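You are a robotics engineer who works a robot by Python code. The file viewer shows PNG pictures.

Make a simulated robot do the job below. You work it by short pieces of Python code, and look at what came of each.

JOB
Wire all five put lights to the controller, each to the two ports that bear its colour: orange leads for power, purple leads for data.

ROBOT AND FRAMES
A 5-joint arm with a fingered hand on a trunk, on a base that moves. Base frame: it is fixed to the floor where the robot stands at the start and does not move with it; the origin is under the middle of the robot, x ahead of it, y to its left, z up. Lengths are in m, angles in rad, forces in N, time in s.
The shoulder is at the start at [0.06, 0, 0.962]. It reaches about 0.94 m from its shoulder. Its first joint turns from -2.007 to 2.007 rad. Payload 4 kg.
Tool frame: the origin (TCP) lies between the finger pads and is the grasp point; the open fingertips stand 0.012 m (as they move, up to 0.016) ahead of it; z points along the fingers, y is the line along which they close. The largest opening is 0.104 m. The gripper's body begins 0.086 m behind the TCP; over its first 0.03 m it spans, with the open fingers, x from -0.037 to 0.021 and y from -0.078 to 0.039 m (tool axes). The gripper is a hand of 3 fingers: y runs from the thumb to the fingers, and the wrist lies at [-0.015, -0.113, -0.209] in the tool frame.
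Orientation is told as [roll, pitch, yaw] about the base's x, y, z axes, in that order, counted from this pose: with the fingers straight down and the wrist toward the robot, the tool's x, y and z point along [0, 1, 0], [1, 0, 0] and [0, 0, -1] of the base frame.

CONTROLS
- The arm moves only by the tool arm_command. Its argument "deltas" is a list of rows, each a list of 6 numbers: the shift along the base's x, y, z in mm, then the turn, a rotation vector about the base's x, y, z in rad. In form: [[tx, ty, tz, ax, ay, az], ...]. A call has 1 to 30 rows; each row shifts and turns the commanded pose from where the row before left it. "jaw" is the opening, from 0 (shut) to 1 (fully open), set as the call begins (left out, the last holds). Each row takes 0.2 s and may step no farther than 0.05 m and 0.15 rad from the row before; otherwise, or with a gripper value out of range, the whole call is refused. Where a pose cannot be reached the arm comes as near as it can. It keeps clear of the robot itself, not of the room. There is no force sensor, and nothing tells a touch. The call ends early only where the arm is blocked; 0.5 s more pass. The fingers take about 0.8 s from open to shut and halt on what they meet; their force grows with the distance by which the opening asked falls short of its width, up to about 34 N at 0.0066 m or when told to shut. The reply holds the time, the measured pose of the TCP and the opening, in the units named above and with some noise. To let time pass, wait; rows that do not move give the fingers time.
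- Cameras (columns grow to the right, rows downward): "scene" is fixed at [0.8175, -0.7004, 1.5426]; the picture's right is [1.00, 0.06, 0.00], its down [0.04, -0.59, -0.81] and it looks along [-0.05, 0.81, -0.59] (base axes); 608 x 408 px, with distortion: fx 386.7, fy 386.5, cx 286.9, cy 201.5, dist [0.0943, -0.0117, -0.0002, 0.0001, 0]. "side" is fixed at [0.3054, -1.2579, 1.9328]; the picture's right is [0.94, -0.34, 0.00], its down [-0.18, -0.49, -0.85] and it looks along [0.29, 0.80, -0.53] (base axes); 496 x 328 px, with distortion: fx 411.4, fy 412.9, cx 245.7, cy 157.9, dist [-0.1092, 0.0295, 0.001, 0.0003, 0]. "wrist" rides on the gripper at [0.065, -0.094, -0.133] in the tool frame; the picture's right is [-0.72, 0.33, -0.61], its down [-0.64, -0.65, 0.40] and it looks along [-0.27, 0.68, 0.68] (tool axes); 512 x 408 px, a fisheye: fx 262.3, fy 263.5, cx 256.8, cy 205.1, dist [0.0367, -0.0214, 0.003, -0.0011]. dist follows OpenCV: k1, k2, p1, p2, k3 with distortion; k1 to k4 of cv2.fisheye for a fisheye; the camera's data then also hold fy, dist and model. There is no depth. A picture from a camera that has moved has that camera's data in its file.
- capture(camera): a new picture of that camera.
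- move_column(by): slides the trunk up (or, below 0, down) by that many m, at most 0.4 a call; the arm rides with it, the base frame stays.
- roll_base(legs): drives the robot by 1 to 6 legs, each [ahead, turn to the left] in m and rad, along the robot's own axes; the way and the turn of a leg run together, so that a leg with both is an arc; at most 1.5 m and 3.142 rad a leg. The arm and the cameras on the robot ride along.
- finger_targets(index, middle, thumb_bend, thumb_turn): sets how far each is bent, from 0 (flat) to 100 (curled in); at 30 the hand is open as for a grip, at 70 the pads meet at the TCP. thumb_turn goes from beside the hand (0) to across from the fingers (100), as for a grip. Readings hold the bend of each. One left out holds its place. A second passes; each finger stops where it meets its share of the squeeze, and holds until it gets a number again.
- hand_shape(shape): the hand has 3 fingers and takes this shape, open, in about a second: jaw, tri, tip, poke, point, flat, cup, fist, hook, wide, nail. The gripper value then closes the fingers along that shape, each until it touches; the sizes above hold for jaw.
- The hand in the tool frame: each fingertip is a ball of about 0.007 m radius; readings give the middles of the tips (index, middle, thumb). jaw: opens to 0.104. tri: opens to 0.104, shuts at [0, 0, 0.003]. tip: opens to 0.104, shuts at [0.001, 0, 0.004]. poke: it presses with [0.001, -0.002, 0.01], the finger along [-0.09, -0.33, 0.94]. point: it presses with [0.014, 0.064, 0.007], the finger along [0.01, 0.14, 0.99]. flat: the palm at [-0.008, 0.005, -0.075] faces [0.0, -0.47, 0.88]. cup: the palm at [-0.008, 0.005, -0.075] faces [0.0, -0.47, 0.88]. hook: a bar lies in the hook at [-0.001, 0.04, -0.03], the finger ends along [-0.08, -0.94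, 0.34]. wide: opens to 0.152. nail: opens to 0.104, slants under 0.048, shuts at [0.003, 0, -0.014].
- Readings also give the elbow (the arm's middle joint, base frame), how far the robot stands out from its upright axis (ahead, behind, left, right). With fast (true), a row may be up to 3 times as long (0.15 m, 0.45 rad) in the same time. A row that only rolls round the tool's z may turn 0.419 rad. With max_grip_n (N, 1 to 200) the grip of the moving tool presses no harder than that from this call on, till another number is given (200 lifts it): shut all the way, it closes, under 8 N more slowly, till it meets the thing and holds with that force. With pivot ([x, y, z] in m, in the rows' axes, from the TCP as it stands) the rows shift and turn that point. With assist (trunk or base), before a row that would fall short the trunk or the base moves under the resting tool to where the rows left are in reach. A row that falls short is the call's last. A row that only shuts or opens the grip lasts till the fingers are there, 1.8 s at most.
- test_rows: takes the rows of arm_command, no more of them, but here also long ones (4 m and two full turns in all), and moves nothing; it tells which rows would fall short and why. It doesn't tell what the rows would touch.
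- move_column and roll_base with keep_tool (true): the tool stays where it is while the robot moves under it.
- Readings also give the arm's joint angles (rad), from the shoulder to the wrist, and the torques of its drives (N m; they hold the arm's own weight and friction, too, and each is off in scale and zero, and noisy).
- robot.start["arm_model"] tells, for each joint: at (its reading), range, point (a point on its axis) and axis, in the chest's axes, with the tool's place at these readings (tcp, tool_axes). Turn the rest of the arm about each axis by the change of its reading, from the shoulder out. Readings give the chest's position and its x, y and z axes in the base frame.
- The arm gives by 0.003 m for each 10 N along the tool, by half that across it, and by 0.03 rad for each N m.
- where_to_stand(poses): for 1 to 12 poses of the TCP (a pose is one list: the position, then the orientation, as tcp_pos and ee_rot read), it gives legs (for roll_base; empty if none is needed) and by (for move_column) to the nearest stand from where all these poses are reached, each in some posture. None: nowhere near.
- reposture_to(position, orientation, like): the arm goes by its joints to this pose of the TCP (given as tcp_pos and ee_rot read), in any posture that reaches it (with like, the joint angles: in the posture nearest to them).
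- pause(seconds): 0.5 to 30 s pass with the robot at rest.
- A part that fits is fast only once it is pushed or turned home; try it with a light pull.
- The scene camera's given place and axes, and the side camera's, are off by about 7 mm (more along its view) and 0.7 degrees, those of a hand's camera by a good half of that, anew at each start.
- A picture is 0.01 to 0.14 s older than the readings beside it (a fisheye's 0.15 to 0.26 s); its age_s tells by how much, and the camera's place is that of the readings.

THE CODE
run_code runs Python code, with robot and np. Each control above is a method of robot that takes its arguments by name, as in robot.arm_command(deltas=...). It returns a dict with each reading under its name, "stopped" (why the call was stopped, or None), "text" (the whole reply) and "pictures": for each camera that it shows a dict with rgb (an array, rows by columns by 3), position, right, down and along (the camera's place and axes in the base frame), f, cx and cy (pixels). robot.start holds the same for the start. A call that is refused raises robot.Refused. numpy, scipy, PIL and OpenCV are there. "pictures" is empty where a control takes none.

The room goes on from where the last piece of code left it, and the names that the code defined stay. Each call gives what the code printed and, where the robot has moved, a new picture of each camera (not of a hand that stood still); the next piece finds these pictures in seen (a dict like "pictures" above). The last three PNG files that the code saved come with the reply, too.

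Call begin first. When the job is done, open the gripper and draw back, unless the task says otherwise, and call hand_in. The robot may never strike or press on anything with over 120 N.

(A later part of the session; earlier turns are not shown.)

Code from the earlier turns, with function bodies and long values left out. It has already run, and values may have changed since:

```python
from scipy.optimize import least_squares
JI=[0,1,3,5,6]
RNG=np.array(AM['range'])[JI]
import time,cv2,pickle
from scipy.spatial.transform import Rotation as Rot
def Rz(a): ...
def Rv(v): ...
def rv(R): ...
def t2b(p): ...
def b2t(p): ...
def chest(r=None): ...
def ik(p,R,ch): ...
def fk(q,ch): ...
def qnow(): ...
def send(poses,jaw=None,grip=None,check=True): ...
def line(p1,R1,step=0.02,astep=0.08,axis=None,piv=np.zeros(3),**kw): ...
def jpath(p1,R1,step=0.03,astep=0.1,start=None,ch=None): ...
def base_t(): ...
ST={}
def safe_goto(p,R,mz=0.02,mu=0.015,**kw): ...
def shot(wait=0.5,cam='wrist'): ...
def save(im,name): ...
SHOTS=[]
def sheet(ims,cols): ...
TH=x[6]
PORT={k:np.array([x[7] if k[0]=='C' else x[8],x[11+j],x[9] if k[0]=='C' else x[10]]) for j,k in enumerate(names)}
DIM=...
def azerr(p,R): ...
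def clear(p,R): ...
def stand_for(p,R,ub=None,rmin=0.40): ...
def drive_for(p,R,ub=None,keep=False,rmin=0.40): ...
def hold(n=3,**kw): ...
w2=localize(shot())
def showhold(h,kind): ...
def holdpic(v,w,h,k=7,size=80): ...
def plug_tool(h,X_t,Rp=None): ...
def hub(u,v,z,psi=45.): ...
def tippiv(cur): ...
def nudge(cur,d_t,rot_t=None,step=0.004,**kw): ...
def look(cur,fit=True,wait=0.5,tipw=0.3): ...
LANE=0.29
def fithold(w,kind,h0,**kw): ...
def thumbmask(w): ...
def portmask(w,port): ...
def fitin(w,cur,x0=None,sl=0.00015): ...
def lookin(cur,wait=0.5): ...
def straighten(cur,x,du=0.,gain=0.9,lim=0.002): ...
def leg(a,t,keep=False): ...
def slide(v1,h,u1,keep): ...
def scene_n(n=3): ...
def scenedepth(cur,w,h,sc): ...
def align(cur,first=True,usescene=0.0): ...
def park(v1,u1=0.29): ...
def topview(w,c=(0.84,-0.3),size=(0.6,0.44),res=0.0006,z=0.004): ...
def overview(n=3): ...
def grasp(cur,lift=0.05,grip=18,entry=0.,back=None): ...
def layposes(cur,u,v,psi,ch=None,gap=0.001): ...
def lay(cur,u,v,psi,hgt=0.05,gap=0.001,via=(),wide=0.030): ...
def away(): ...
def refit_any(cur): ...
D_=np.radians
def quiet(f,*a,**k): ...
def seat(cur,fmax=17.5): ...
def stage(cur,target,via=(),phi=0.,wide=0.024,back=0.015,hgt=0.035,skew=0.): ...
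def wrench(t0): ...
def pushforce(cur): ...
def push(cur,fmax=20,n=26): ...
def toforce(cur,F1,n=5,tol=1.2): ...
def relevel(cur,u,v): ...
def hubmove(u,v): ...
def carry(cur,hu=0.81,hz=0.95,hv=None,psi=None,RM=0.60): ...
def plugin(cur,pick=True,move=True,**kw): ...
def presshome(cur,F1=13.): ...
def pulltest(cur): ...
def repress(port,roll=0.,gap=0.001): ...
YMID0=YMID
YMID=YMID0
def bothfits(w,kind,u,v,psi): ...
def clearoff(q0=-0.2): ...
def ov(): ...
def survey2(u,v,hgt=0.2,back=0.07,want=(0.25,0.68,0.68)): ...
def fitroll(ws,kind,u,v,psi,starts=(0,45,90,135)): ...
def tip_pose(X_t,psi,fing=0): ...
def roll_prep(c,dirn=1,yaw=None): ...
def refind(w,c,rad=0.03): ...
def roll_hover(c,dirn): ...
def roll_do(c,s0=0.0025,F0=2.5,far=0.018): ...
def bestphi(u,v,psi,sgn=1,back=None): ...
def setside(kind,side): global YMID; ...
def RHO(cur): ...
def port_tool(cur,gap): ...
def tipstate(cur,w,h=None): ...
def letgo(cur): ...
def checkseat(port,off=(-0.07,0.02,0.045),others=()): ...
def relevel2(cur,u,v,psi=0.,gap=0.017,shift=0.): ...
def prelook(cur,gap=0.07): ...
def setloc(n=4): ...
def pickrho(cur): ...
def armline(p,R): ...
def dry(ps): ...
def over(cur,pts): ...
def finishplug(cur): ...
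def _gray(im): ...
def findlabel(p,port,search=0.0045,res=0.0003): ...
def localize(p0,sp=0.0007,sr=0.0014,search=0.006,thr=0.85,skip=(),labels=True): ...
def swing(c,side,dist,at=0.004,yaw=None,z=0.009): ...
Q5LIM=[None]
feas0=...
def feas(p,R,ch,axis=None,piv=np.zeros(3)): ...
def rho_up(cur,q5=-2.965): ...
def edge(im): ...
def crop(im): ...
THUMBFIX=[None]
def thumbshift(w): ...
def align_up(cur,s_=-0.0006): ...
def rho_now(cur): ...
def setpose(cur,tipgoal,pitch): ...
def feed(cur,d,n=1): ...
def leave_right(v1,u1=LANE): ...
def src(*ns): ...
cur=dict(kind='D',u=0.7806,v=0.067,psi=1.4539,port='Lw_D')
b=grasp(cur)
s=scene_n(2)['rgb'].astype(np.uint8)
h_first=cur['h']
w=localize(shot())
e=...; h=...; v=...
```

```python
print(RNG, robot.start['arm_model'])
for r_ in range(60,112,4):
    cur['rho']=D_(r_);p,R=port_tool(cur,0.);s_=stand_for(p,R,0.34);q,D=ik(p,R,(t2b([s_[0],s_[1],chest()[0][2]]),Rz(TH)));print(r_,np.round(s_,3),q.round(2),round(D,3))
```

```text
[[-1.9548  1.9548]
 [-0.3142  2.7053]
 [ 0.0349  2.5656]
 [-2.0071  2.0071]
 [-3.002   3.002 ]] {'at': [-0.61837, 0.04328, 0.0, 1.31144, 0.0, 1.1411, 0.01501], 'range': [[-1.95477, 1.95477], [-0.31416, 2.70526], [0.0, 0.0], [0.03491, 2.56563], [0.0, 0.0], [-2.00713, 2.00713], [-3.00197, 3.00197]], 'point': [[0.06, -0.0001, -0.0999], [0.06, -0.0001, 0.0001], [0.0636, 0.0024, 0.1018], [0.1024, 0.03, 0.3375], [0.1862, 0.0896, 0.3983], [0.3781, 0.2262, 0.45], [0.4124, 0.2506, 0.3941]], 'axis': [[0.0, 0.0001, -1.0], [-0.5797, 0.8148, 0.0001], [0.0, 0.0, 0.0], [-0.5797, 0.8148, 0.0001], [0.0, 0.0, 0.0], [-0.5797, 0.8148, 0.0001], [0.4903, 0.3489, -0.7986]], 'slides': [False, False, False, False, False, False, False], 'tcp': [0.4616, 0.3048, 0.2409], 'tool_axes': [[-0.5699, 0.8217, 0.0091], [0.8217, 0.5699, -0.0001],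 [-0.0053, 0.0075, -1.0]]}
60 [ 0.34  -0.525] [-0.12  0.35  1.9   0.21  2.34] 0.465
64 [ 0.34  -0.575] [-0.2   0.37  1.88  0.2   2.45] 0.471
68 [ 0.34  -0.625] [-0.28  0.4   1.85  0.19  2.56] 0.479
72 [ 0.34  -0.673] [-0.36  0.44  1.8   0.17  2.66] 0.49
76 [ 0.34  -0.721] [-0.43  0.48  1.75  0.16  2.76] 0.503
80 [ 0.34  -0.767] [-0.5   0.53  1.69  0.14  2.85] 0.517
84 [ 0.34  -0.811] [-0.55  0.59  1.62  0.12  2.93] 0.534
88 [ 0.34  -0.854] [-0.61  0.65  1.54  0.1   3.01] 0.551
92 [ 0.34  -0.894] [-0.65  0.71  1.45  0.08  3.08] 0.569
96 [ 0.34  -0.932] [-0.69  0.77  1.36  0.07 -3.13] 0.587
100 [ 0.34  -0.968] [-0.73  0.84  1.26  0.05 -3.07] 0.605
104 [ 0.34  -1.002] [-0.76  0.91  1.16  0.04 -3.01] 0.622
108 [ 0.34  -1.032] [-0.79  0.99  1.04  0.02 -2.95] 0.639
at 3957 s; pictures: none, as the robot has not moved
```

```python
open('lib57.py','w').write('''
def feas(p,R,ch,axis=None,piv=np.zeros(3)):
    p1,R1=feas0(p,R,ch,axis,piv);L=Q5LIM[0]
    if L is None: return p1,R1
    q,D=ik(p1,R1,ch)
    if (L<0 and L<=q[4]<2.0) or (L>0 and -2.0<q[4]<=L): return p1,R1
    P=p+R@piv
    def f(x):
        a,b=fk(np.r_[x,L],ch);return np.r_[(a+b@piv-P)*1000,b2t(rv(b@R.T))*[0.25,1,0.6]]
    o=least_squares(f,q[:4]);return fk(np.r_[o.x,L],ch)
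def setpose(cur,tipgoal,pitch):
    L=Q5LIM[0]-np.sign(Q5LIM[0])*0.001
    w=localize(shot());SHOTS.pop();tip,ang=tipstate(cur,w);pc,Rc=ST['cmd'];piv=tippiv(cur);ch=chest();P=pc+Rc@piv+t2b(np.array(tipgoal)-tip);q,D=ik(pc,Rc,ch)
    el=lambda R:-np.arcsin((R@cur['h'][1][:,0])[2]);want=el(Rc)+np.radians(pitch-ang[1])
    def f(x):
        a,b=fk(np.r_[x,L],ch);return np.r_[(a+b@piv-P)*1000,(el(b)-want)*100]
    o=least_squares(f,q[:4]);send([fk(np.r_[o.x,L],ch)])
def up_pose(cur,pitch,gap=0.,q5=2.992):
    """thumb-up pose with the largest roll that the + end of the wrist allows"""
    best=None
    for r in np.radians(np.arange(66,90.01,0.25)):
        Rp=Rz(TH)@Rv([0,np.radians(pitch),0])@Rv([r,0,0]);p,R=plug_tool(cur['h'],PORT[cur['port']]-[gap+DIM[cur['kind']]['T'],0,0],Rp)
        s_=stand_for(p,R,0.335);q,D=ik(p,R,(t2b([s_[0],s_[1],chest()[0][2]]),Rz(TH)))
        if 0<q[4]<=q5: best=(p,R,np.degrees(r),s_,D)
    return best
''');exec(open('lib57.py').read())
h_late=h
hubmove(0.74,-0.42)
hub(0.74,-0.42,1.08,130.);hub(0.76,-0.44,1.08,50.)
w=localize(shot());SHOTS.pop()
for sh in (True,False):
    SHADE[0]=sh
    h,e,v,sd=fithold(w,'D',cur['h'],sy=0.0001,tipw=0.3);print(sh,showhold(h,'D'),e)
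SHADE[0]=False;cur['h']=h
save(holdpic(v,w,h,k=5,size=90)[:,:450],'a.png')
for pt in (-4,-2,0,2,4):
    b=up_pose(cur,pt);print(pt,b[2],np.round(b[3],3),round(b[4],3))
print(qnow(),ST['r']['fingertips'])
```

```text
True shoulder [1.78 2.76 2.8 ] tip [13.74  3.16  3.64] roll,pitch,yaw [ 2.1 -4.   1.9] 3.2893715921726994
False shoulder [1.86 2.72 2.93] tip [13.83  3.07  3.71] roll,pitch,yaw [ 4.9 -3.8  1.6] 4.888956995045271
-4 88.25 [ 0.335 -0.864] 0.556
-2 86.75 [ 0.335 -0.862] 0.561
0 85.5 [ 0.335 -0.863] 0.569
2 84.0 [ 0.335 -0.862] 0.576
4 82.5 [ 0.335 -0.862] 0.583
[1.365 0.279 1.669 1.192 1.55 ] [[0.0015, 0.0099, 0.0041], [-0.0075, -0.0035, -0.0593], [0.0014, -0.0136, 0.0014]]
at 3968 s; pictures: scene, wrist, side, a.png
```

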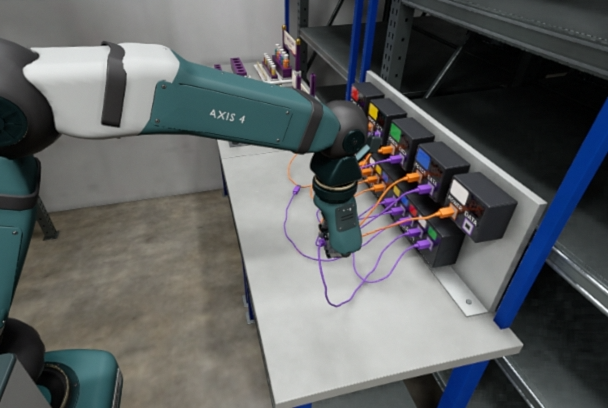

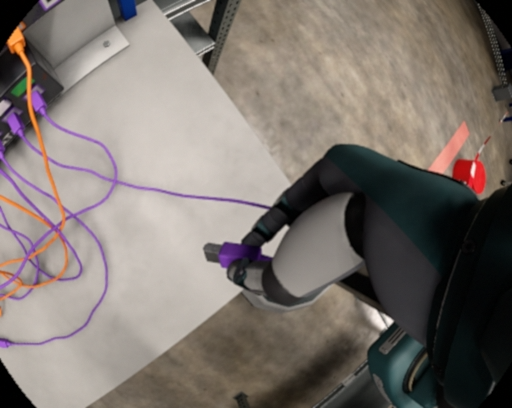

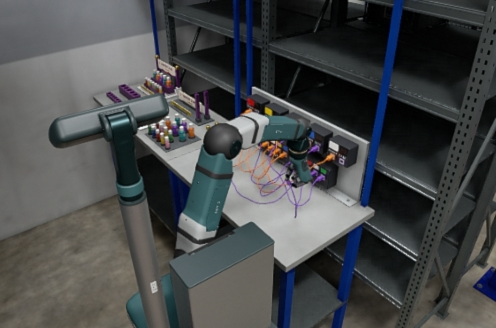

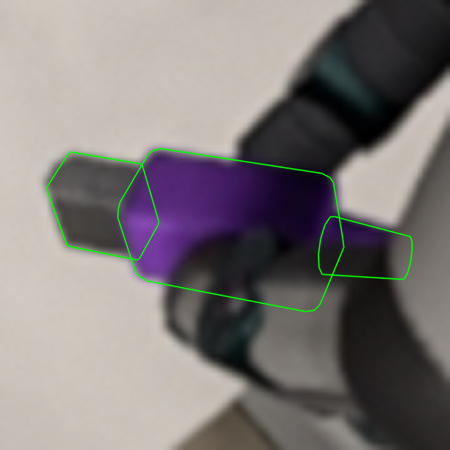

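```python
hubmove(0.745,-0.48)
p,R,r_,s_,D=up_pose(cur,-1.5)
drive_for(p,R,ub=0.335,keep=True)
print(base_t(),qnow())
Q5LIM[0]=2.996
p1,R1=feas(*up_pose(cur,-1.5,gap=0.13)[:2],chest())
print(ik(p1,R1,chest()),b2t(p1))
ps=jpath(p1,R1,0.02,0.07);print(len(ps),np.array([clear(*a) for a in ps]).min(0))
for a in ps[::3]: print(b2t(a[0]).round(3),b2t(a[1]@cur['h'][1][:,0]).round(2),ik(*a,chest())[0].round(2))
```

```text
stand [ 0.3335 -0.8643  0.0529] wanted 0.335 -0.863 az err deg -0.25
[ 0.3335 -0.8643  0.0529] [-0.707  0.305  1.635  1.201  2.147]
(array([-0.6686,  0.4086,  1.9163, -0.0173,  2.996 ]), np.float64(0.4603552628201431)) [ 0.8903 -0.4368  1.0466]
18 [0.155  0.1519]
[ 0.761 -0.492  1.079] [ 0.6   0.58 -0.55] [-0.7   0.29  1.66  1.14  2.19]
[ 0.784 -0.482  1.073] [ 0.73  0.53 -0.43] [-0.69  0.27  1.73  0.95  2.33]
[ 0.806 -0.472  1.068] [ 0.83  0.46 -0.31] [-0.68  0.27  1.8   0.75  2.48]
[ 0.829 -0.463  1.062] [ 0.91  0.38 -0.19] [-0.68  0.28  1.85  0.55  2.62]
[ 0.852 -0.453  1.056] [ 0.96  0.28 -0.09] [-0.68  0.31  1.89  0.34  2.76]
[ 0.875 -0.443  1.05 ] [ 0.98  0.18 -0.01] [-0.67  0.36  1.91  0.12  2.9 ]
at 3990 s; pictures: scene, wrist, side
```

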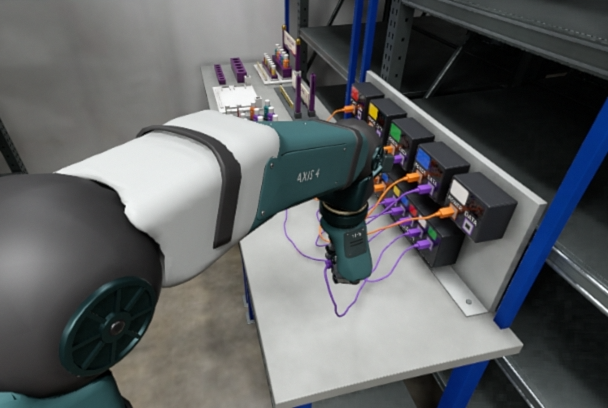

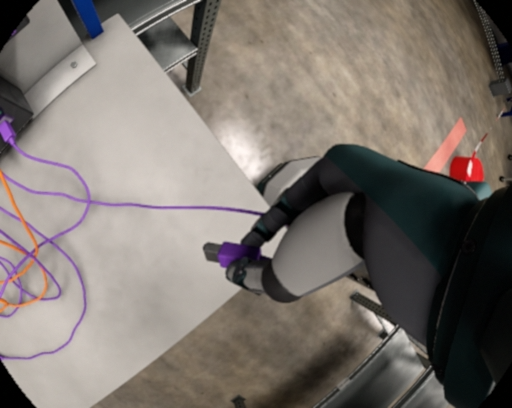

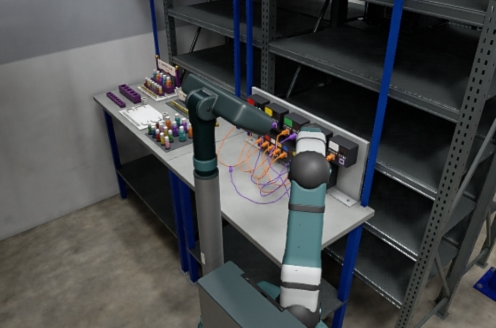

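```python
safe_goto(p1,R1,step=0.015,astep=0.05,mu=0.008)
w=localize(shot());SHOTS.pop()
SHADE[0]=True;THUMBFIX[0]=(0.2,-1.6)
h,e,v,sd=fithold(w,'D',cur['h'],sy=0.0001,tipw=0.4);print(showhold(h,'D'),e);cur['h']=h
p2_,R2_=feas(*up_pose(cur,-1.5,gap=0.025)[:2],chest())
safe_goto(p2_,R2_,step=0.012,astep=0.05,mu=0.008)
cur['rho']=np.pi/2;cur['near']=False
for k in range(2): w,h,v,tip,ang=look(cur,tipw=0.4);cur['h']=h;print(showhold(h,'D'))
save(holdpic(v,w,h,k=5,size=90),'a.png');print(qnow(),ST['r']['fingertips'])
s=scene_n(2)['rgb'].astype(np.uint8)
save(cv2.resize(s[160:280,390:530],None,fx=6,fy=6,interpolation=cv2.INTER_CUBIC),'s.png')
```

```text
shoulder [4.13 1.19 1.56] tip [15.97  1.95  3.4 ] roll,pitch,yaw [ 4.3 -8.8  3.7] 4.683896645201908
tip [-25.3   -2.46  -0.63] ang [-4.6 -3.2 -2.7] | by hand [-25.    -1.92  -1.08] | fit 3.4 n5 lag [-0.2 -0.8 -2. ] tq [-0.39, -19.41, -7.99, -0.77, -0.05] w 0.0098
shoulder [3.79 1.45 1.95] tip [15.59  2.27  3.98] roll,pitch,yaw [ 6.9 -9.8  4. ]
tip [-25.48  -2.65  -0.48] ang [-3.8 -3.4 -3. ] | by hand [-25.39  -2.49  -0.67] | fit 3.5 n5 lag [-0.3 -0.8 -2.1] tq [-0.4, -18.95, -8.16, -0.76, -0.05] w 0.0098
shoulder [3.69 1.57 2.08] tip [15.48  2.43  4.18] roll,pitch,yaw [  7.6 -10.    4.2]
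[-0.578  0.609  1.543  0.218  2.948] [[0.0021, 0.009, 0.0039], [-0.0075, -0.0035, -0.0593], [0.002, -0.0155, 0.0023]]
at 4000 s; pictures: scene, wrist, side, a.png, s.png
```

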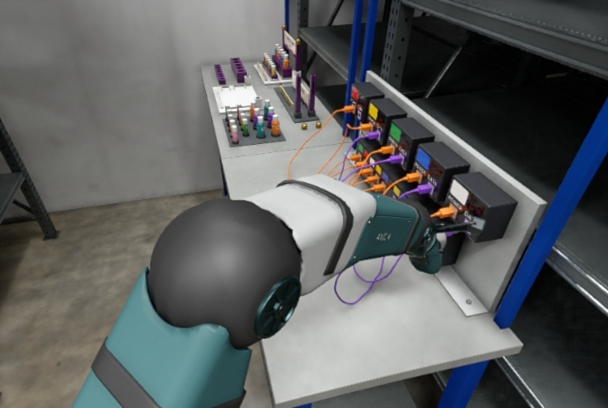

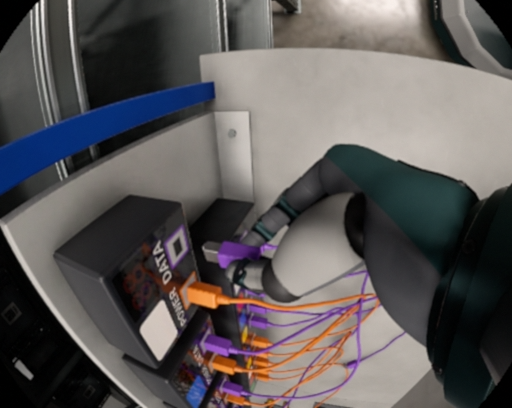

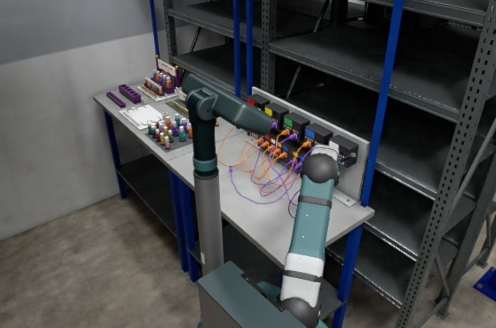

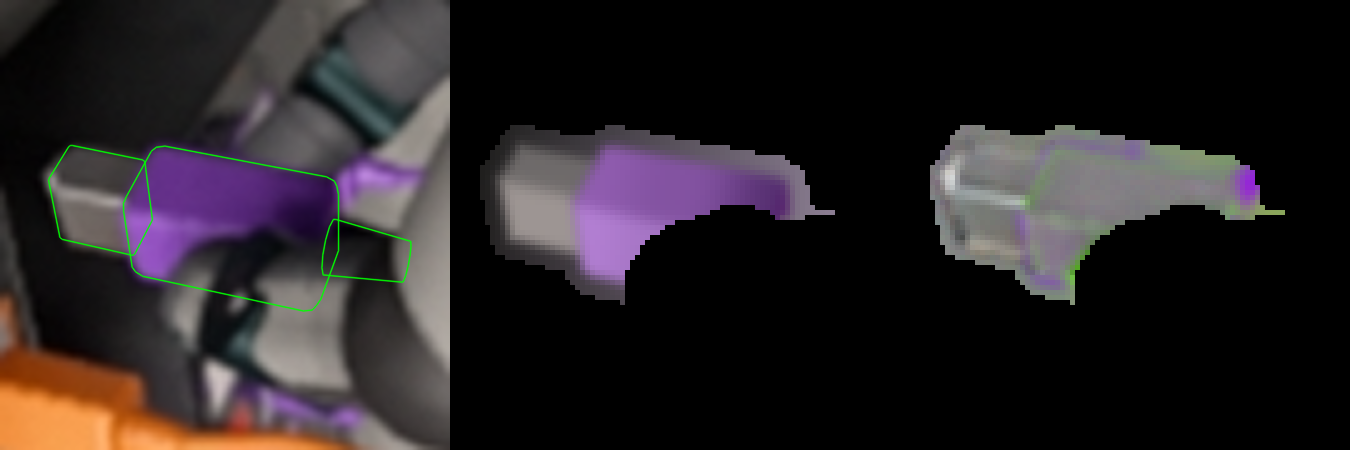

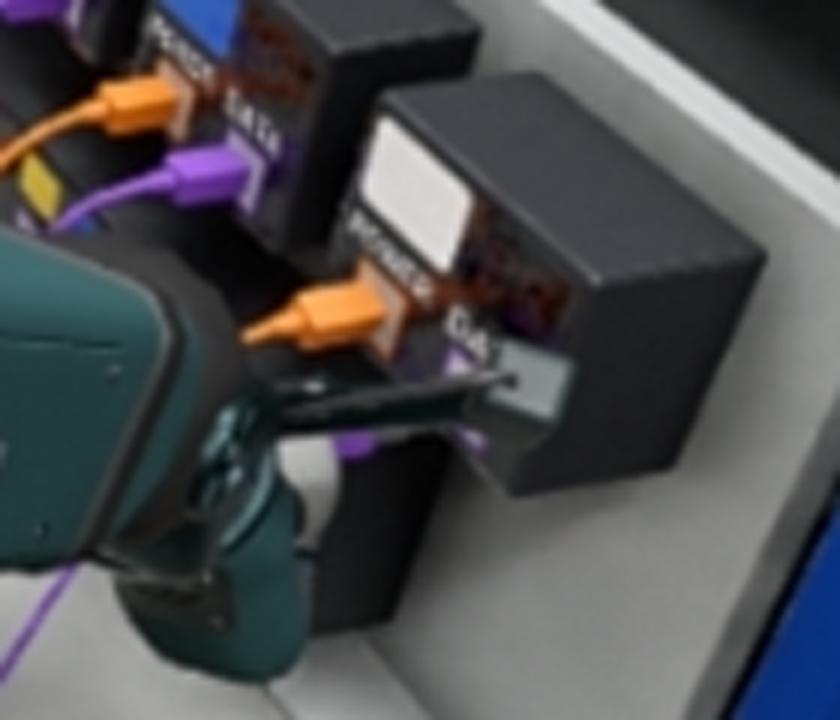

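```python
src('thumbshift','fithold')
THUMBFIX[0]=None
ws=[]
for k in range(3):
    w=localize(shot(0.5));SHOTS.pop();ws.append(w);print(thumbshift(w),ST['r']['fingertips'])
crop=lambda im:cv2.resize((255*(im[225:315,195:305]/255.)**0.7).astype(np.uint8),None,fx=6,fy=6,interpolation=cv2.INTER_CUBIC)
save(np.hstack([crop(np.mean([x['rgb'] for x in ws],0)),crop(w2['rgb'])]),'a.png');print(thumbshift(w2),YMID,YMID0)
```

```text
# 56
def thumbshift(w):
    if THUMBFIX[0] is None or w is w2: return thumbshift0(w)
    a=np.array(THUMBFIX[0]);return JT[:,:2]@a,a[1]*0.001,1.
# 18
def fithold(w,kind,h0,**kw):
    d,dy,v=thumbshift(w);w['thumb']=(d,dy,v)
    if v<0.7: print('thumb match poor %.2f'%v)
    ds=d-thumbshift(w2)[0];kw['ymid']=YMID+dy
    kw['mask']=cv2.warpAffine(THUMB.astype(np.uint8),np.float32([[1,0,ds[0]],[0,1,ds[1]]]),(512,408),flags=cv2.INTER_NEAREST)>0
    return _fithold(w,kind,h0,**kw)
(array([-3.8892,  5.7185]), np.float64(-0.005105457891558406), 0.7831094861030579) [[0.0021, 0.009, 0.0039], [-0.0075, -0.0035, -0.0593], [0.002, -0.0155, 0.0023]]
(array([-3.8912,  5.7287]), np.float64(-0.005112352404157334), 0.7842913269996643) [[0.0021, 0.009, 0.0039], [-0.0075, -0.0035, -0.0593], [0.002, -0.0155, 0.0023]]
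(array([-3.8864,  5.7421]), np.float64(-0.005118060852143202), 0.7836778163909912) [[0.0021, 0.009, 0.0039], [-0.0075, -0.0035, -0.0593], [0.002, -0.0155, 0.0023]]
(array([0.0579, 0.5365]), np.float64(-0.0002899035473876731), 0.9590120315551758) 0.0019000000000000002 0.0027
at 4001 s; pictures: scene, wrist, side, a.png
```

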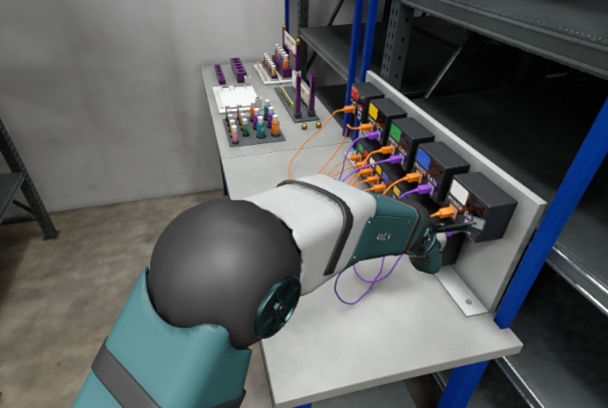

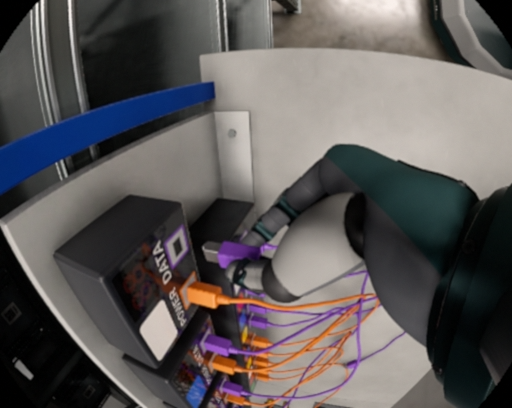

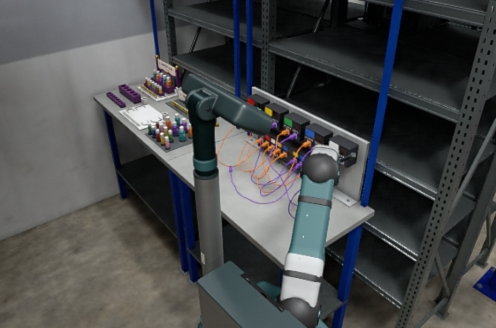

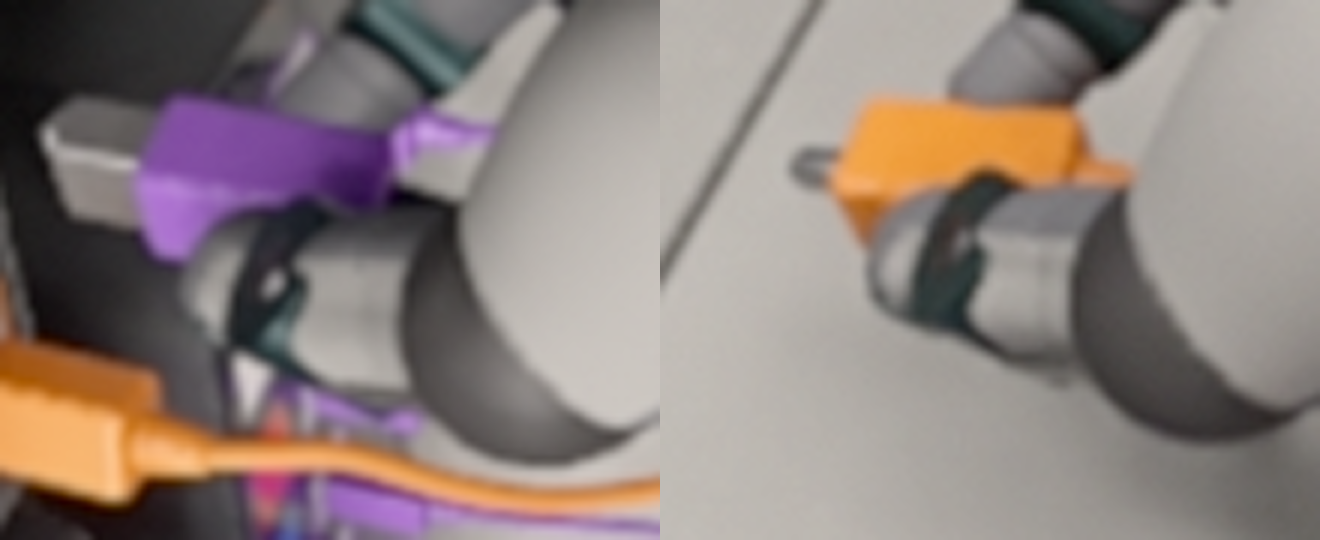

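```python
cur['h']=h_late
for k in range(3): w,h,v,tip,ang=look(cur,tipw=0.4);cur['h']=h;print(showhold(h,'D'))
save(holdpic(v,w,h,k=5,size=90),'a.png')
rd=w['tool2'][0]+w['tool2'][1]@h[0]-w['position'];rd/=np.linalg.norm(rd);print(b2t(rd))
for pt in (-2,0,2):
    b=up_pose(cur,pt);print(pt,b[2],np.round(b[3],3),round(b[4],3),np.degrees(azerr(b[0],b[1])))
```

```text
tip [-27.35  -4.76   1.66] ang [-4.7 -0.7 -0.8] | by hand [-27.34  -2.75  -0.23] | fit 3.5 n5 lag [-0.3 -0.8 -2.1] tq [-0.35, -19.09, -8.1, -0.77, -0.04] w 0.0098
shoulder [1.41 3.65 4.93] tip [13.31  4.04  6.46] roll,pitch,yaw [ 7.  -7.3  1.9]
tip [-27.49  -5.11   2.02] ang [-4.5 -1.4 -1.5] | by hand [-27.36  -4.75   1.66] | fit 3.5 n5 lag [-0.3 -0.8 -2.1] tq [-0.35, -19.3, -8.22, -0.76, -0.07] w 0.0098
shoulder [1.26 3.81 5.16] tip [13.13  4.31  6.86] roll,pitch,yaw [ 7.2 -8.2  2.4]
tip [-27.51  -5.22   2.11] ang [-4.4 -1.5 -1.6] | by hand [-27.49  -5.13   2.04] | fit 3.6 n5 lag [-0.3 -0.8 -2. ] tq [-0.43, -19.07, -8.23, -0.76, -0.06] w 0.0101
shoulder [1.24 3.84 5.22] tip [13.1   4.36  6.96] roll,pitch,yaw [ 7.3 -8.4  2.5]
[ 0.3972  0.6378 -0.6599]
-2 88.25 [ 0.335 -0.937] 0.612 -6.130581365339357
0 86.5 [ 0.335 -0.935] 0.618 -5.912190807706871
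2 85.0 [ 0.335 -0.938] 0.627 -6.02506932019822
at 4003 s; pictures: scene, wrist, side, a.png
```

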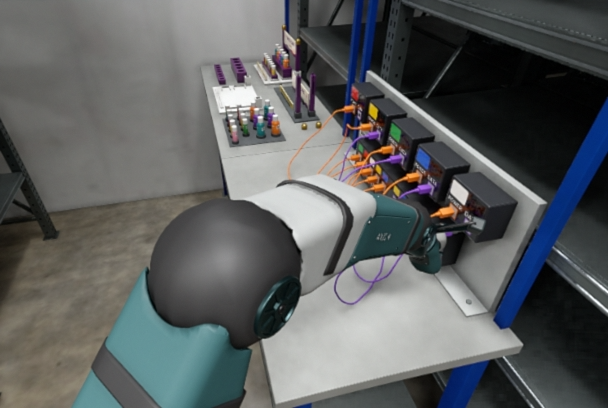

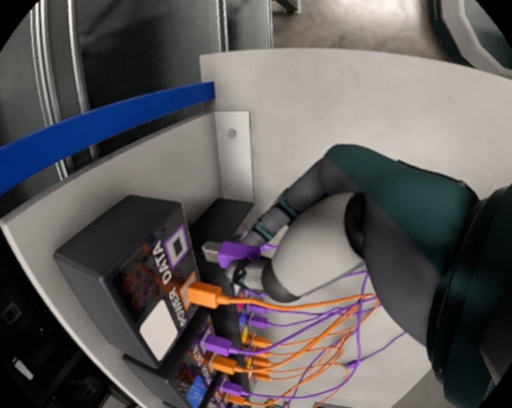

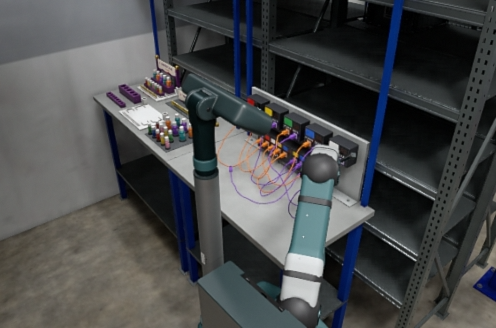

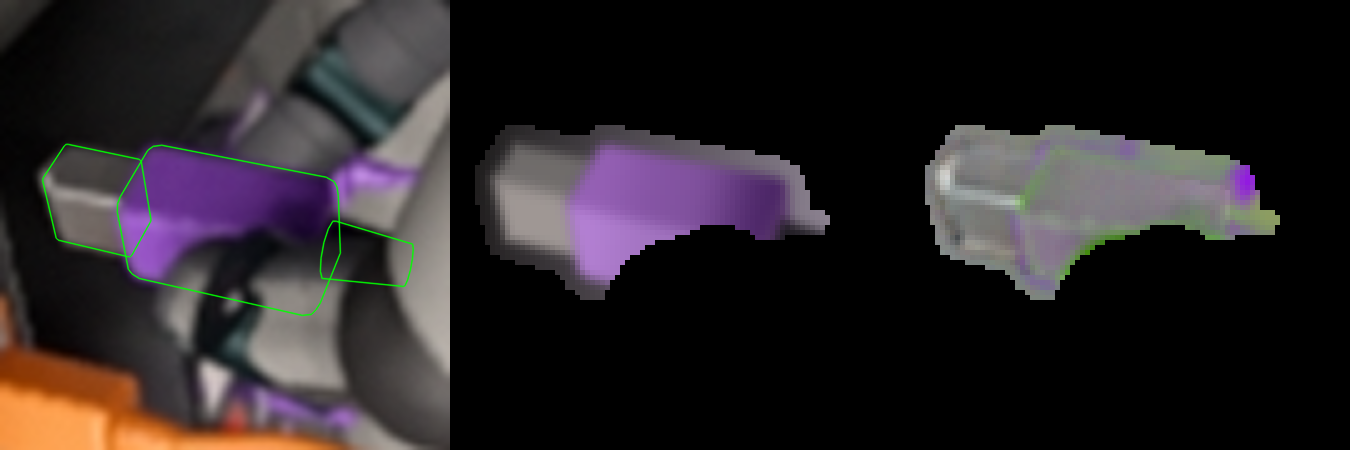

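```python
def errs(du,pitch,q5=2.995,gap=0.0):
    c,Rc=chest();b=base_t();ch=(c+t2b([du*np.cos(b[2]),du*np.sin(b[2]),0]),Rc);piv=tippiv(cur);P=t2b(PORT[cur['port']]-[gap,0,0]);q=qnow()
    def f(x):
        a,b=fk(np.r_[x,q5],ch);return np.r_[(a+b@piv-P)*1000,(-np.arcsin((b@cur['h'][1][:,0])[2])-np.radians(pitch))*100]
    o=least_squares(f,q[:4]);a,b=fk(np.r_[o.x,q5],ch)
    return Rot.from_matrix(Rz(-TH)@b@cur['h'][1]@RHO(cur).T).as_euler('xyz',degrees=True).round(1),np.round(clear(a,b),3)
for du in (0,0.03,0.05,0.07):
    for pt in (-2,0): print(du,pt,errs(du,pt))
print({k:v for k,v in ST['r'].items() if k not in('text','pictures')})
```

```text
0 -2 (array([-1.5, -2. , -4.6]), array([0.154, 0.021]))
0 0 (array([-3.1,  0. , -4.5]), array([0.157, 0.02 ]))
0.03 -2 (array([-1.5, -2. , -3.4]), array([0.154, 0.021]))
0.03 0 (array([-3.1,  0. , -3.3]), array([0.157, 0.021]))
0.05 -2 (array([-1.5, -2. , -2.5]), array([0.154, 0.021]))
0.05 0 (array([-3.1,  0. , -2.5]), array([0.157, 0.021]))
0.07 -2 (array([-1.5, -2. , -1.6]), array([0.154, 0.021]))
0.07 0 (array([-3.1,  0. , -1.6]), array([0.157, 0.021]))
{'stopped': None, 'clock': 4002.7, 'tcp_pos': [1.0787, -0.1175, 1.0474], 'ee_rot': [0.698, 1.36, -1.381], 'gripper_width': 0.0101, 'shape': 'tip', 'bend': [67.0, 100.0, 64.0, 100.0], 'fingertips': [[0.002, 0.0097, 0.005], [-0.0075, -0.0035, -0.0593], [0.0019, -0.0145, 0.0025]], 'joint angles': [-0.578, 0.609, 0.0, 1.543, 0.0, 0.218, 2.948], 'joint torques': [-0.43, -19.07, 0.21, -8.23, -0.06, -0.76, -0.06], 'elbow': [0.7704, -0.5192, 1.3522], 'trunk travel left (down, up)': [-0.609, 0.381], 'robot x, y, heading': [0.5798, -0.7225, 0.361], 'stands out': [0.695, 0.286, 0.411, 0.326], 'chest position': [0.5805, -0.7215, 1.0963], 'chest axes': [[0.9375, 0.348, -0.0001], [-0.348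, 0.9375, -0.0002], [0.0, 0.0002, 1.0]]}
at 4003 s; pictures: none, as the robot has not moved
```

```python
pc,Rc=ST['cmd'];line(pc+t2b([-0.045,0,0.0]),Rc,step=0.012)
leg(0.035,0,False);print(base_t())
w,_,v,tip,ang=look(cur,fit=False)
setpose(cur,[-0.020,0,0],-1.0)
for k in range(2): w,h,v,tip,ang=look(cur,tipw=0.4);cur['h']=h;print(showhold(h,'D'),'thumb',w['thumb'][1])
setpose(cur,[-0.010,0,0],-1.0)
w,h,v,tip,ang=look(cur,tipw=0.4);cur['h']=h;print(showhold(h,'D'),'thumb',w['thumb'][1])
a=holdpic(v,w,h,k=5,size=90)[:,:450]
cur['near']=True;goal=np.array([-0.003,0,0])
for i in range(4):
    nudge(cur,(goal-tip)*([1,1,1] if i==0 else [0.6,0.6,0.6]))
    w,_,v,tip,ang=look(cur,fit=False)
    if np.abs((tip-goal)[1:]).max()<0.0004: break
cur.pop('x',None);cur['tip']=tip
b=cv2.resize((255*(w['rgb'][215:290,180:270]/255.)**0.7).astype(np.uint8),None,fx=6,fy=6,interpolation=cv2.INTER_CUBIC)
save(np.hstack([a,b]),'a.png');print(qnow())
```

```text
[ 0.3683 -0.863   0.0499]
tip [-38.05  -2.75   3.67] ang [-3.9 -0.5 -0.4] | by hand [-38.05  -2.75   3.67] | fit 0.0 n5 lag [-0.  -2.5  1. ] tq [-0.35, -17.63, -7.93, -0.76, -0.04] w 0.0105
tip [-20.74  -0.11  -0.59] ang [-2.5 -0.2 -0.7] | by hand [-20.12  -0.18  -0.58] | fit 3.7 n5 lag [-0.5 -2.8  0.7] tq [-0.43, -18.23, -8.11, -0.77, -0.05] w 0.0105
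shoulder [0.59 3.89 5.37] tip [12.49  4.33  6.83] roll,pitch,yaw [ 7.3 -7.   2.1] thumb -0.005396590412009871
tip [-20.77  -0.    -0.72] ang [-2.3 -0.1 -0.4] | by hand [-20.76  -0.08  -0.67] | fit 3.9 n5 lag [-0.5 -2.8  0.6] tq [-0.42, -18.36, -8.11, -0.77, -0.05] w 0.0105
shoulder [0.58 3.87 5.34] tip [12.49  4.3   6.73] roll,pitch,yaw [ 7.5 -6.7  2. ] thumb -0.005411918766800678
tip [-10.25  -0.98   0.4 ] ang [-0.9 -1.2 -0.9] | by hand [-9.81 -0.3  -0.43] | fit 4.9 n5 lag [-0.3 -3.   0.3] tq [-0.49, -18.69, -8.07, -0.78, -0.05] w 0.0105
shoulder [0.05 4.51 6.11] tip [11.96  5.    7.49] roll,pitch,yaw [ 8.1 -6.6  2.3] thumb -0.0061140147559189785
tip [-2.82  0.1   0.62] ang [-1.  -1.7 -0.8] | by hand [-2.82  0.1   0.62] | fit 0.0 n4 lag [-0.1 -2.9  0.7] tq [-0.11, -18.93, -8.22, -0.81, -0.03] w 0.0109
tip [-2.99  0.2  -0.52] ang [-1.  -1.6 -0.9] | by hand [-2.99  0.2  -0.52] | fit 0.0 n4 lag [-0.1 -2.8 -0.1] tq [-0.13, -18.85, -8.21, -0.82, -0.02] w 0.0109
tip [-3.    0.24 -0.48] ang [-1.  -1.6 -0.9] | by hand [-3.    0.24 -0.48] | fit 0.0 n4 lag [-0.1 -2.6 -0.4] tq [-0.17, -18.77, -8.21, -0.8, -0.03] w 0.0109
tip [-2.8  -0.13 -0.06] ang [-1.  -1.6 -0.9] | by hand [-2.8  -0.13 -0.06] | fit 0.0 n2 lag [ 0.1 -2.8 -0.2] tq [-0.34, -18.85, -8.09, -0.79, -0.05] w 0.0114
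[-0.592  0.597  1.593  0.141  2.988]
at 4015 s; pictures: scene, wrist, side, a.png
```

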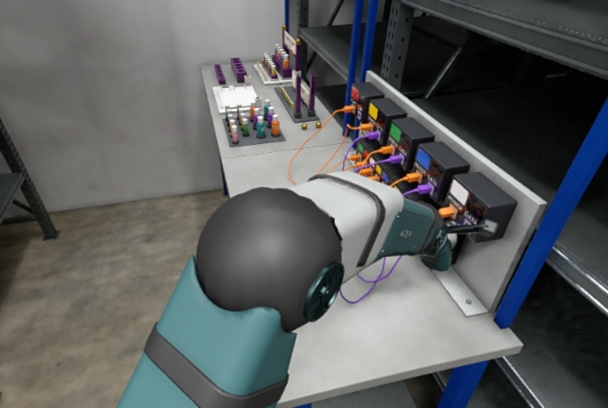

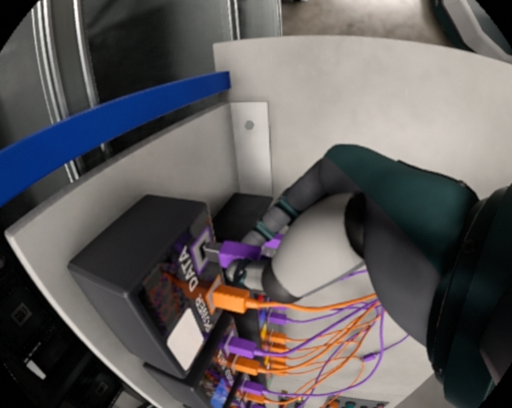

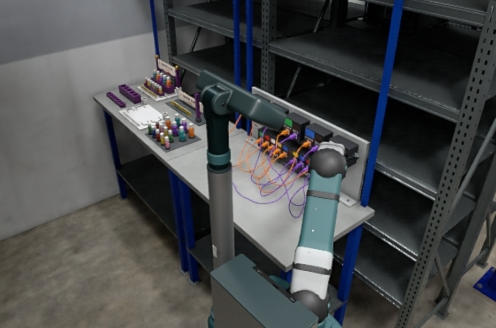

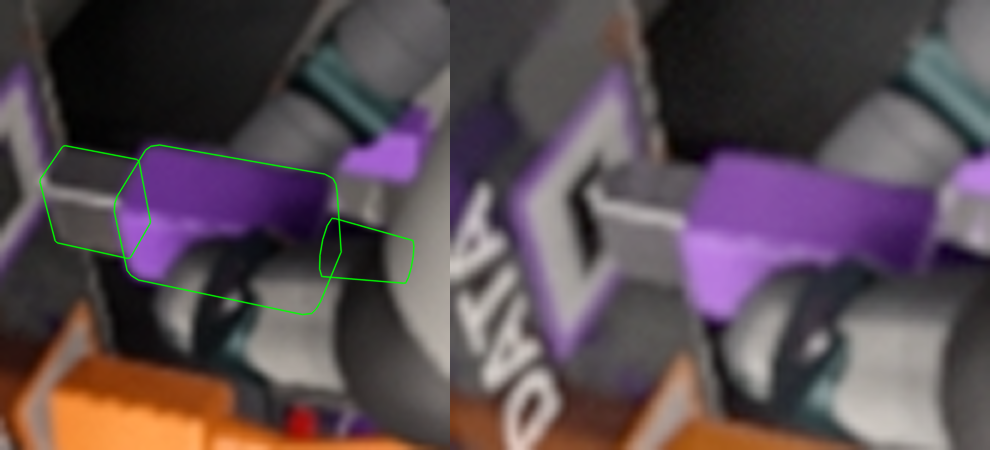

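```python
cur['t0']=np.array(ST['r']['joint torques'])[JI];pics=[]
w=feed(cur,[0.001,0,0],7)
save(sheet(pics,4),'a.png');print(ST['r']['fingertips'])
```

```text
by hand [-2.43 -0.69  0.01] F [1.6 0.2 0.2]
by hand [-1.37 -0.28  0.25] F [ 1.3 -0.  -0.1]
by hand [-1.47 -0.97  1.3 ] F [ 5.   0.  -0.4]
[[0.0014, 0.0098, 0.0041], [-0.0075, -0.0035, -0.0593], [0.0006, -0.013, 0.0021]]
at 4018 s; pictures: scene, wrist, side, a.png
```

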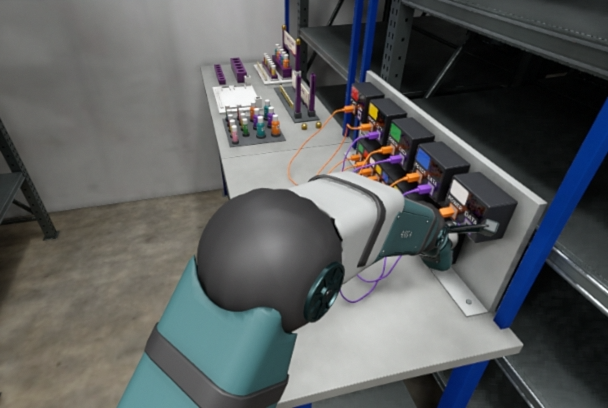

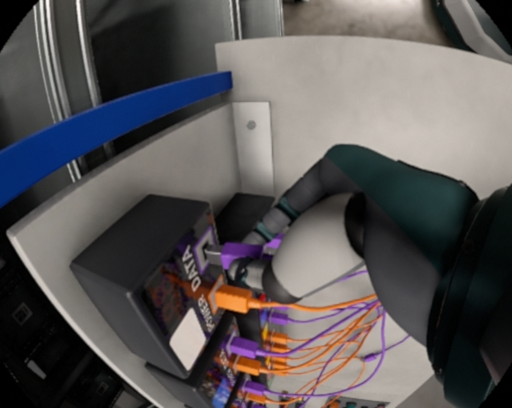

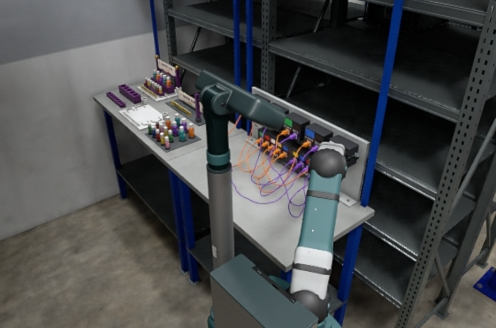

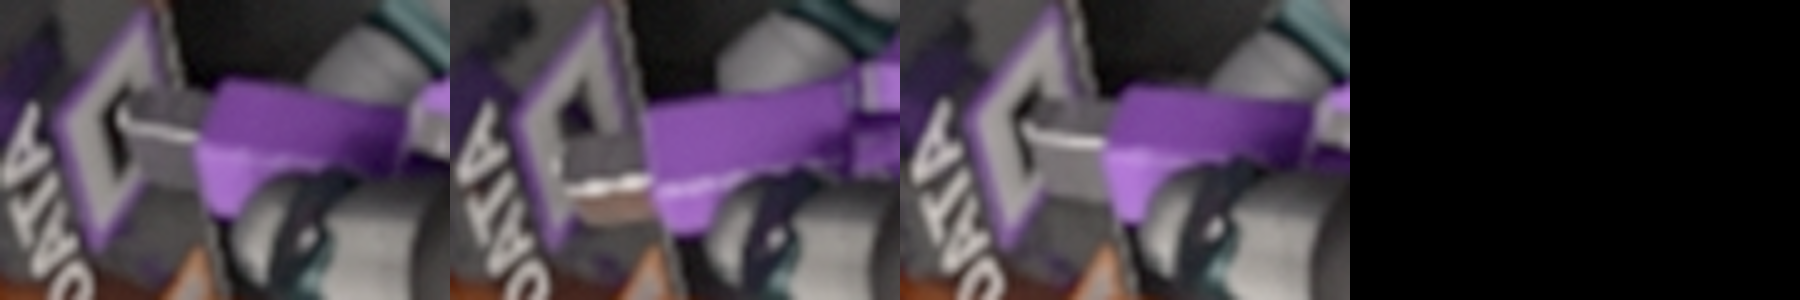

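```python
cr=lambda w:cv2.resize((255*(w['rgb'][220:290,185:275]/255.)**0.7).astype(np.uint8),None,fx=4,fy=4,interpolation=cv2.INTER_CUBIC)
ims=[]
for k in range(2):
    w=shot(0.5);ims.append(cr(w));print(wrench(cur['t0']).round(1),ST['r']['gripper_width'],ST['r']['fingertips'])
nudge(cur,[-0.008,0,0],step=0.002)
for k in range(6):
    hold(1);w=shot(0.5);ims.append(cr(w));print(wrench(cur['t0']).round(1),ST['r']['gripper_width'],ST['r']['fingertips'])
save(sheet(ims,4),'a.png');src('shot')
```

```text
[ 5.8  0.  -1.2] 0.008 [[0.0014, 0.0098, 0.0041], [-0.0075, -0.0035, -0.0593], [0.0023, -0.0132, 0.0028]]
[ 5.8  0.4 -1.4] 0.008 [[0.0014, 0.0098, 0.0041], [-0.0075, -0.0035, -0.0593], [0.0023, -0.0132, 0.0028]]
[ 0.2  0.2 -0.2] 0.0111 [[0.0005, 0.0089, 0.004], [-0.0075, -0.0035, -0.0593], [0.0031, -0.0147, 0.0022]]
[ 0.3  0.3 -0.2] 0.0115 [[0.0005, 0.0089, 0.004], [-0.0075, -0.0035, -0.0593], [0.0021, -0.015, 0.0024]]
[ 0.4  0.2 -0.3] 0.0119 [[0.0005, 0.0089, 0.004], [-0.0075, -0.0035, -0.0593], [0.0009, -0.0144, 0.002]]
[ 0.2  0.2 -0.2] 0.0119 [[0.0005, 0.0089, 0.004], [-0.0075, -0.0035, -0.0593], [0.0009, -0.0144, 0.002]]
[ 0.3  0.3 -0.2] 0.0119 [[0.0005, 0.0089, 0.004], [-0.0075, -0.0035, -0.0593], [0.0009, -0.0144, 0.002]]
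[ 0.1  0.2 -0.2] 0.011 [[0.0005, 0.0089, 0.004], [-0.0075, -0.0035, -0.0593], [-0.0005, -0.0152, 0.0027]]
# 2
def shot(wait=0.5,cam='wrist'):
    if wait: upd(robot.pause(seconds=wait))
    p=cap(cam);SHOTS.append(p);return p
at 4026 s; pictures: scene, wrist, side, a.png
```

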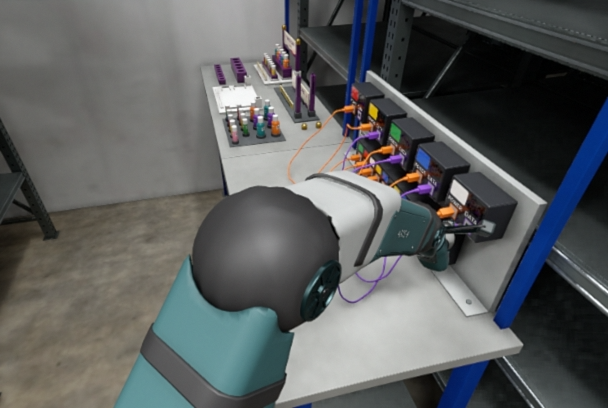

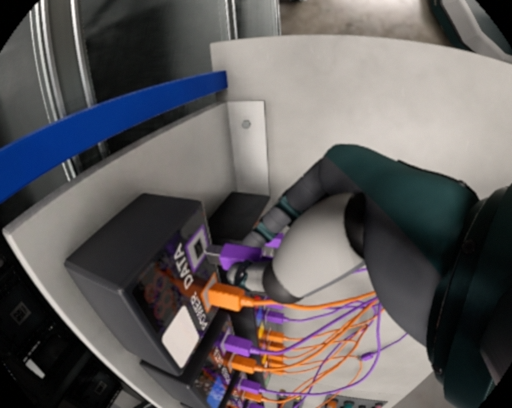

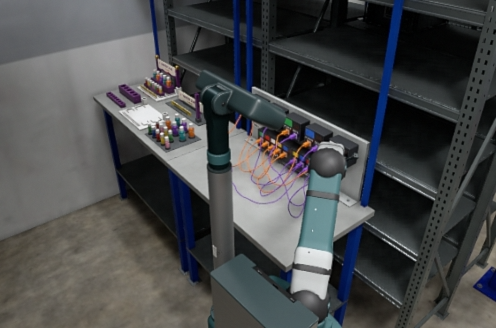

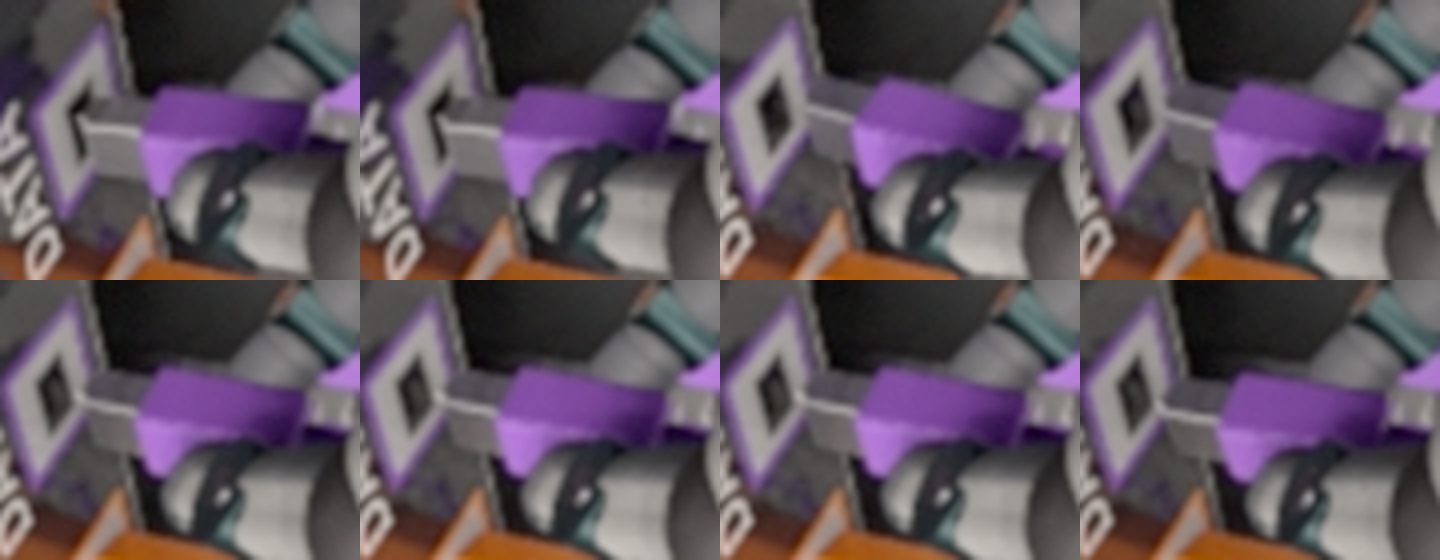

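```python
src('hold')
def sample(n,**kw):
    for k in range(n):
        hold(1,**kw);r=ST['r'];print(round(r['clock'],1),r['gripper_width'],r['fingertips'][0],r['fingertips'][2],r['bend'],r['joint angles'][5:],r['joint torques'][5:])
sample(3)
print('grip 12');sample(4,jaw=0.0,grip=12)
ims=[]
for k in range(4):
    hold(1);w=shot(0.5);SHOTS.pop();ims.append(cr(w));print(ST['r']['gripper_width'],ST['r']['fingertips'])
save(sheet(ims,4),'a.png')
```

```text
Traceback (most recent call last):
  File "code232", line 1, in <module>
    src('hold')
    ~~~^^^^^^^^
  File "code198", line 11, in src
    for n in ns: print('#',SRC[n][0]);print(SRC[n][1])
                           ~~~^^^
KeyError: 'hold'
at 4026 s; pictures: none, as the robot has not moved
```

```python
def sample(n,**kw):
    for k in range(n):
        hold(1,**kw);r=ST['r'];print(round(r['clock'],1),r['gripper_width'],r['fingertips'][0],r['fingertips'][2],r['bend'],r['joint angles'][5:],r['joint torques'][5:])
sample(3)
print('grip 12');sample(4,jaw=0.0,grip=12)
ims=[]
for k in range(4):
    hold(1);w=shot(0.5);SHOTS.pop();ims.append(cr(w));print(ST['r']['gripper_width'],ST['r']['fingertips'])
save(sheet(ims,4),'a.png')
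```

```text
4026.3 0.011 [0.0005, 0.0089, 0.004] [-0.0005, -0.0152, 0.0027] [68.0, 100.0, 64.0, 100.0] [0.136, 2.991] [-0.78, -0.06]
4026.7 0.011 [0.0005, 0.0089, 0.004] [-0.0005, -0.0152, 0.0027] [68.0, 100.0, 64.0, 100.0] [0.136, 2.991] [-0.79, -0.05]
4027.0 0.0111 [0.0005, 0.0089, 0.004] [0.0003, -0.0141, 0.0017] [68.0, 100.0, 64.0, 100.0] [0.136, 2.991] [-0.81, -0.06]
grip 12
4027.7 0.01 [0.0012, 0.0098, 0.0045] [0.0003, -0.0141, 0.0017] [67.0, 100.0, 64.0, 100.0] [0.136, 2.991] [-0.8, -0.04]
4028.0 0.0103 [0.0012, 0.0098, 0.0045] [0.0014, -0.0155, 0.0017] [66.0, 100.0, 63.0, 100.0] [0.136, 2.991] [-0.8, -0.07]
4028.3 0.0107 [0.0012, 0.0098, 0.0045] [0.0014, -0.0155, 0.0017] [67.0, 100.0, 63.0, 100.0] [0.136, 2.991] [-0.78, -0.05]
4028.6 0.0107 [0.0012, 0.0098, 0.0045] [0.0014, -0.0155, 0.0017] [67.0, 100.0, 63.0, 100.0] [0.136, 2.991] [-0.78, -0.06]
0.0107 [[0.0012, 0.0098, 0.0045], [-0.0075, -0.0035, -0.0593], [0.0014, -0.0155, 0.0017]]
0.0107 [[0.0012, 0.0098, 0.0045], [-0.0075, -0.0035, -0.0593], [0.0014, -0.0155, 0.0017]]
0.0107 [[0.0012, 0.0098, 0.0045], [-0.0075, -0.0035, -0.0593], [0.0014, -0.0155, 0.0017]]
0.0107 [[0.0012, 0.0098, 0.0045], [-0.0075, -0.0035, -0.0593], [0.0014, -0.0155, 0.0017]]
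at 4032 s; pictures: scene, wrist, side, a.png
```

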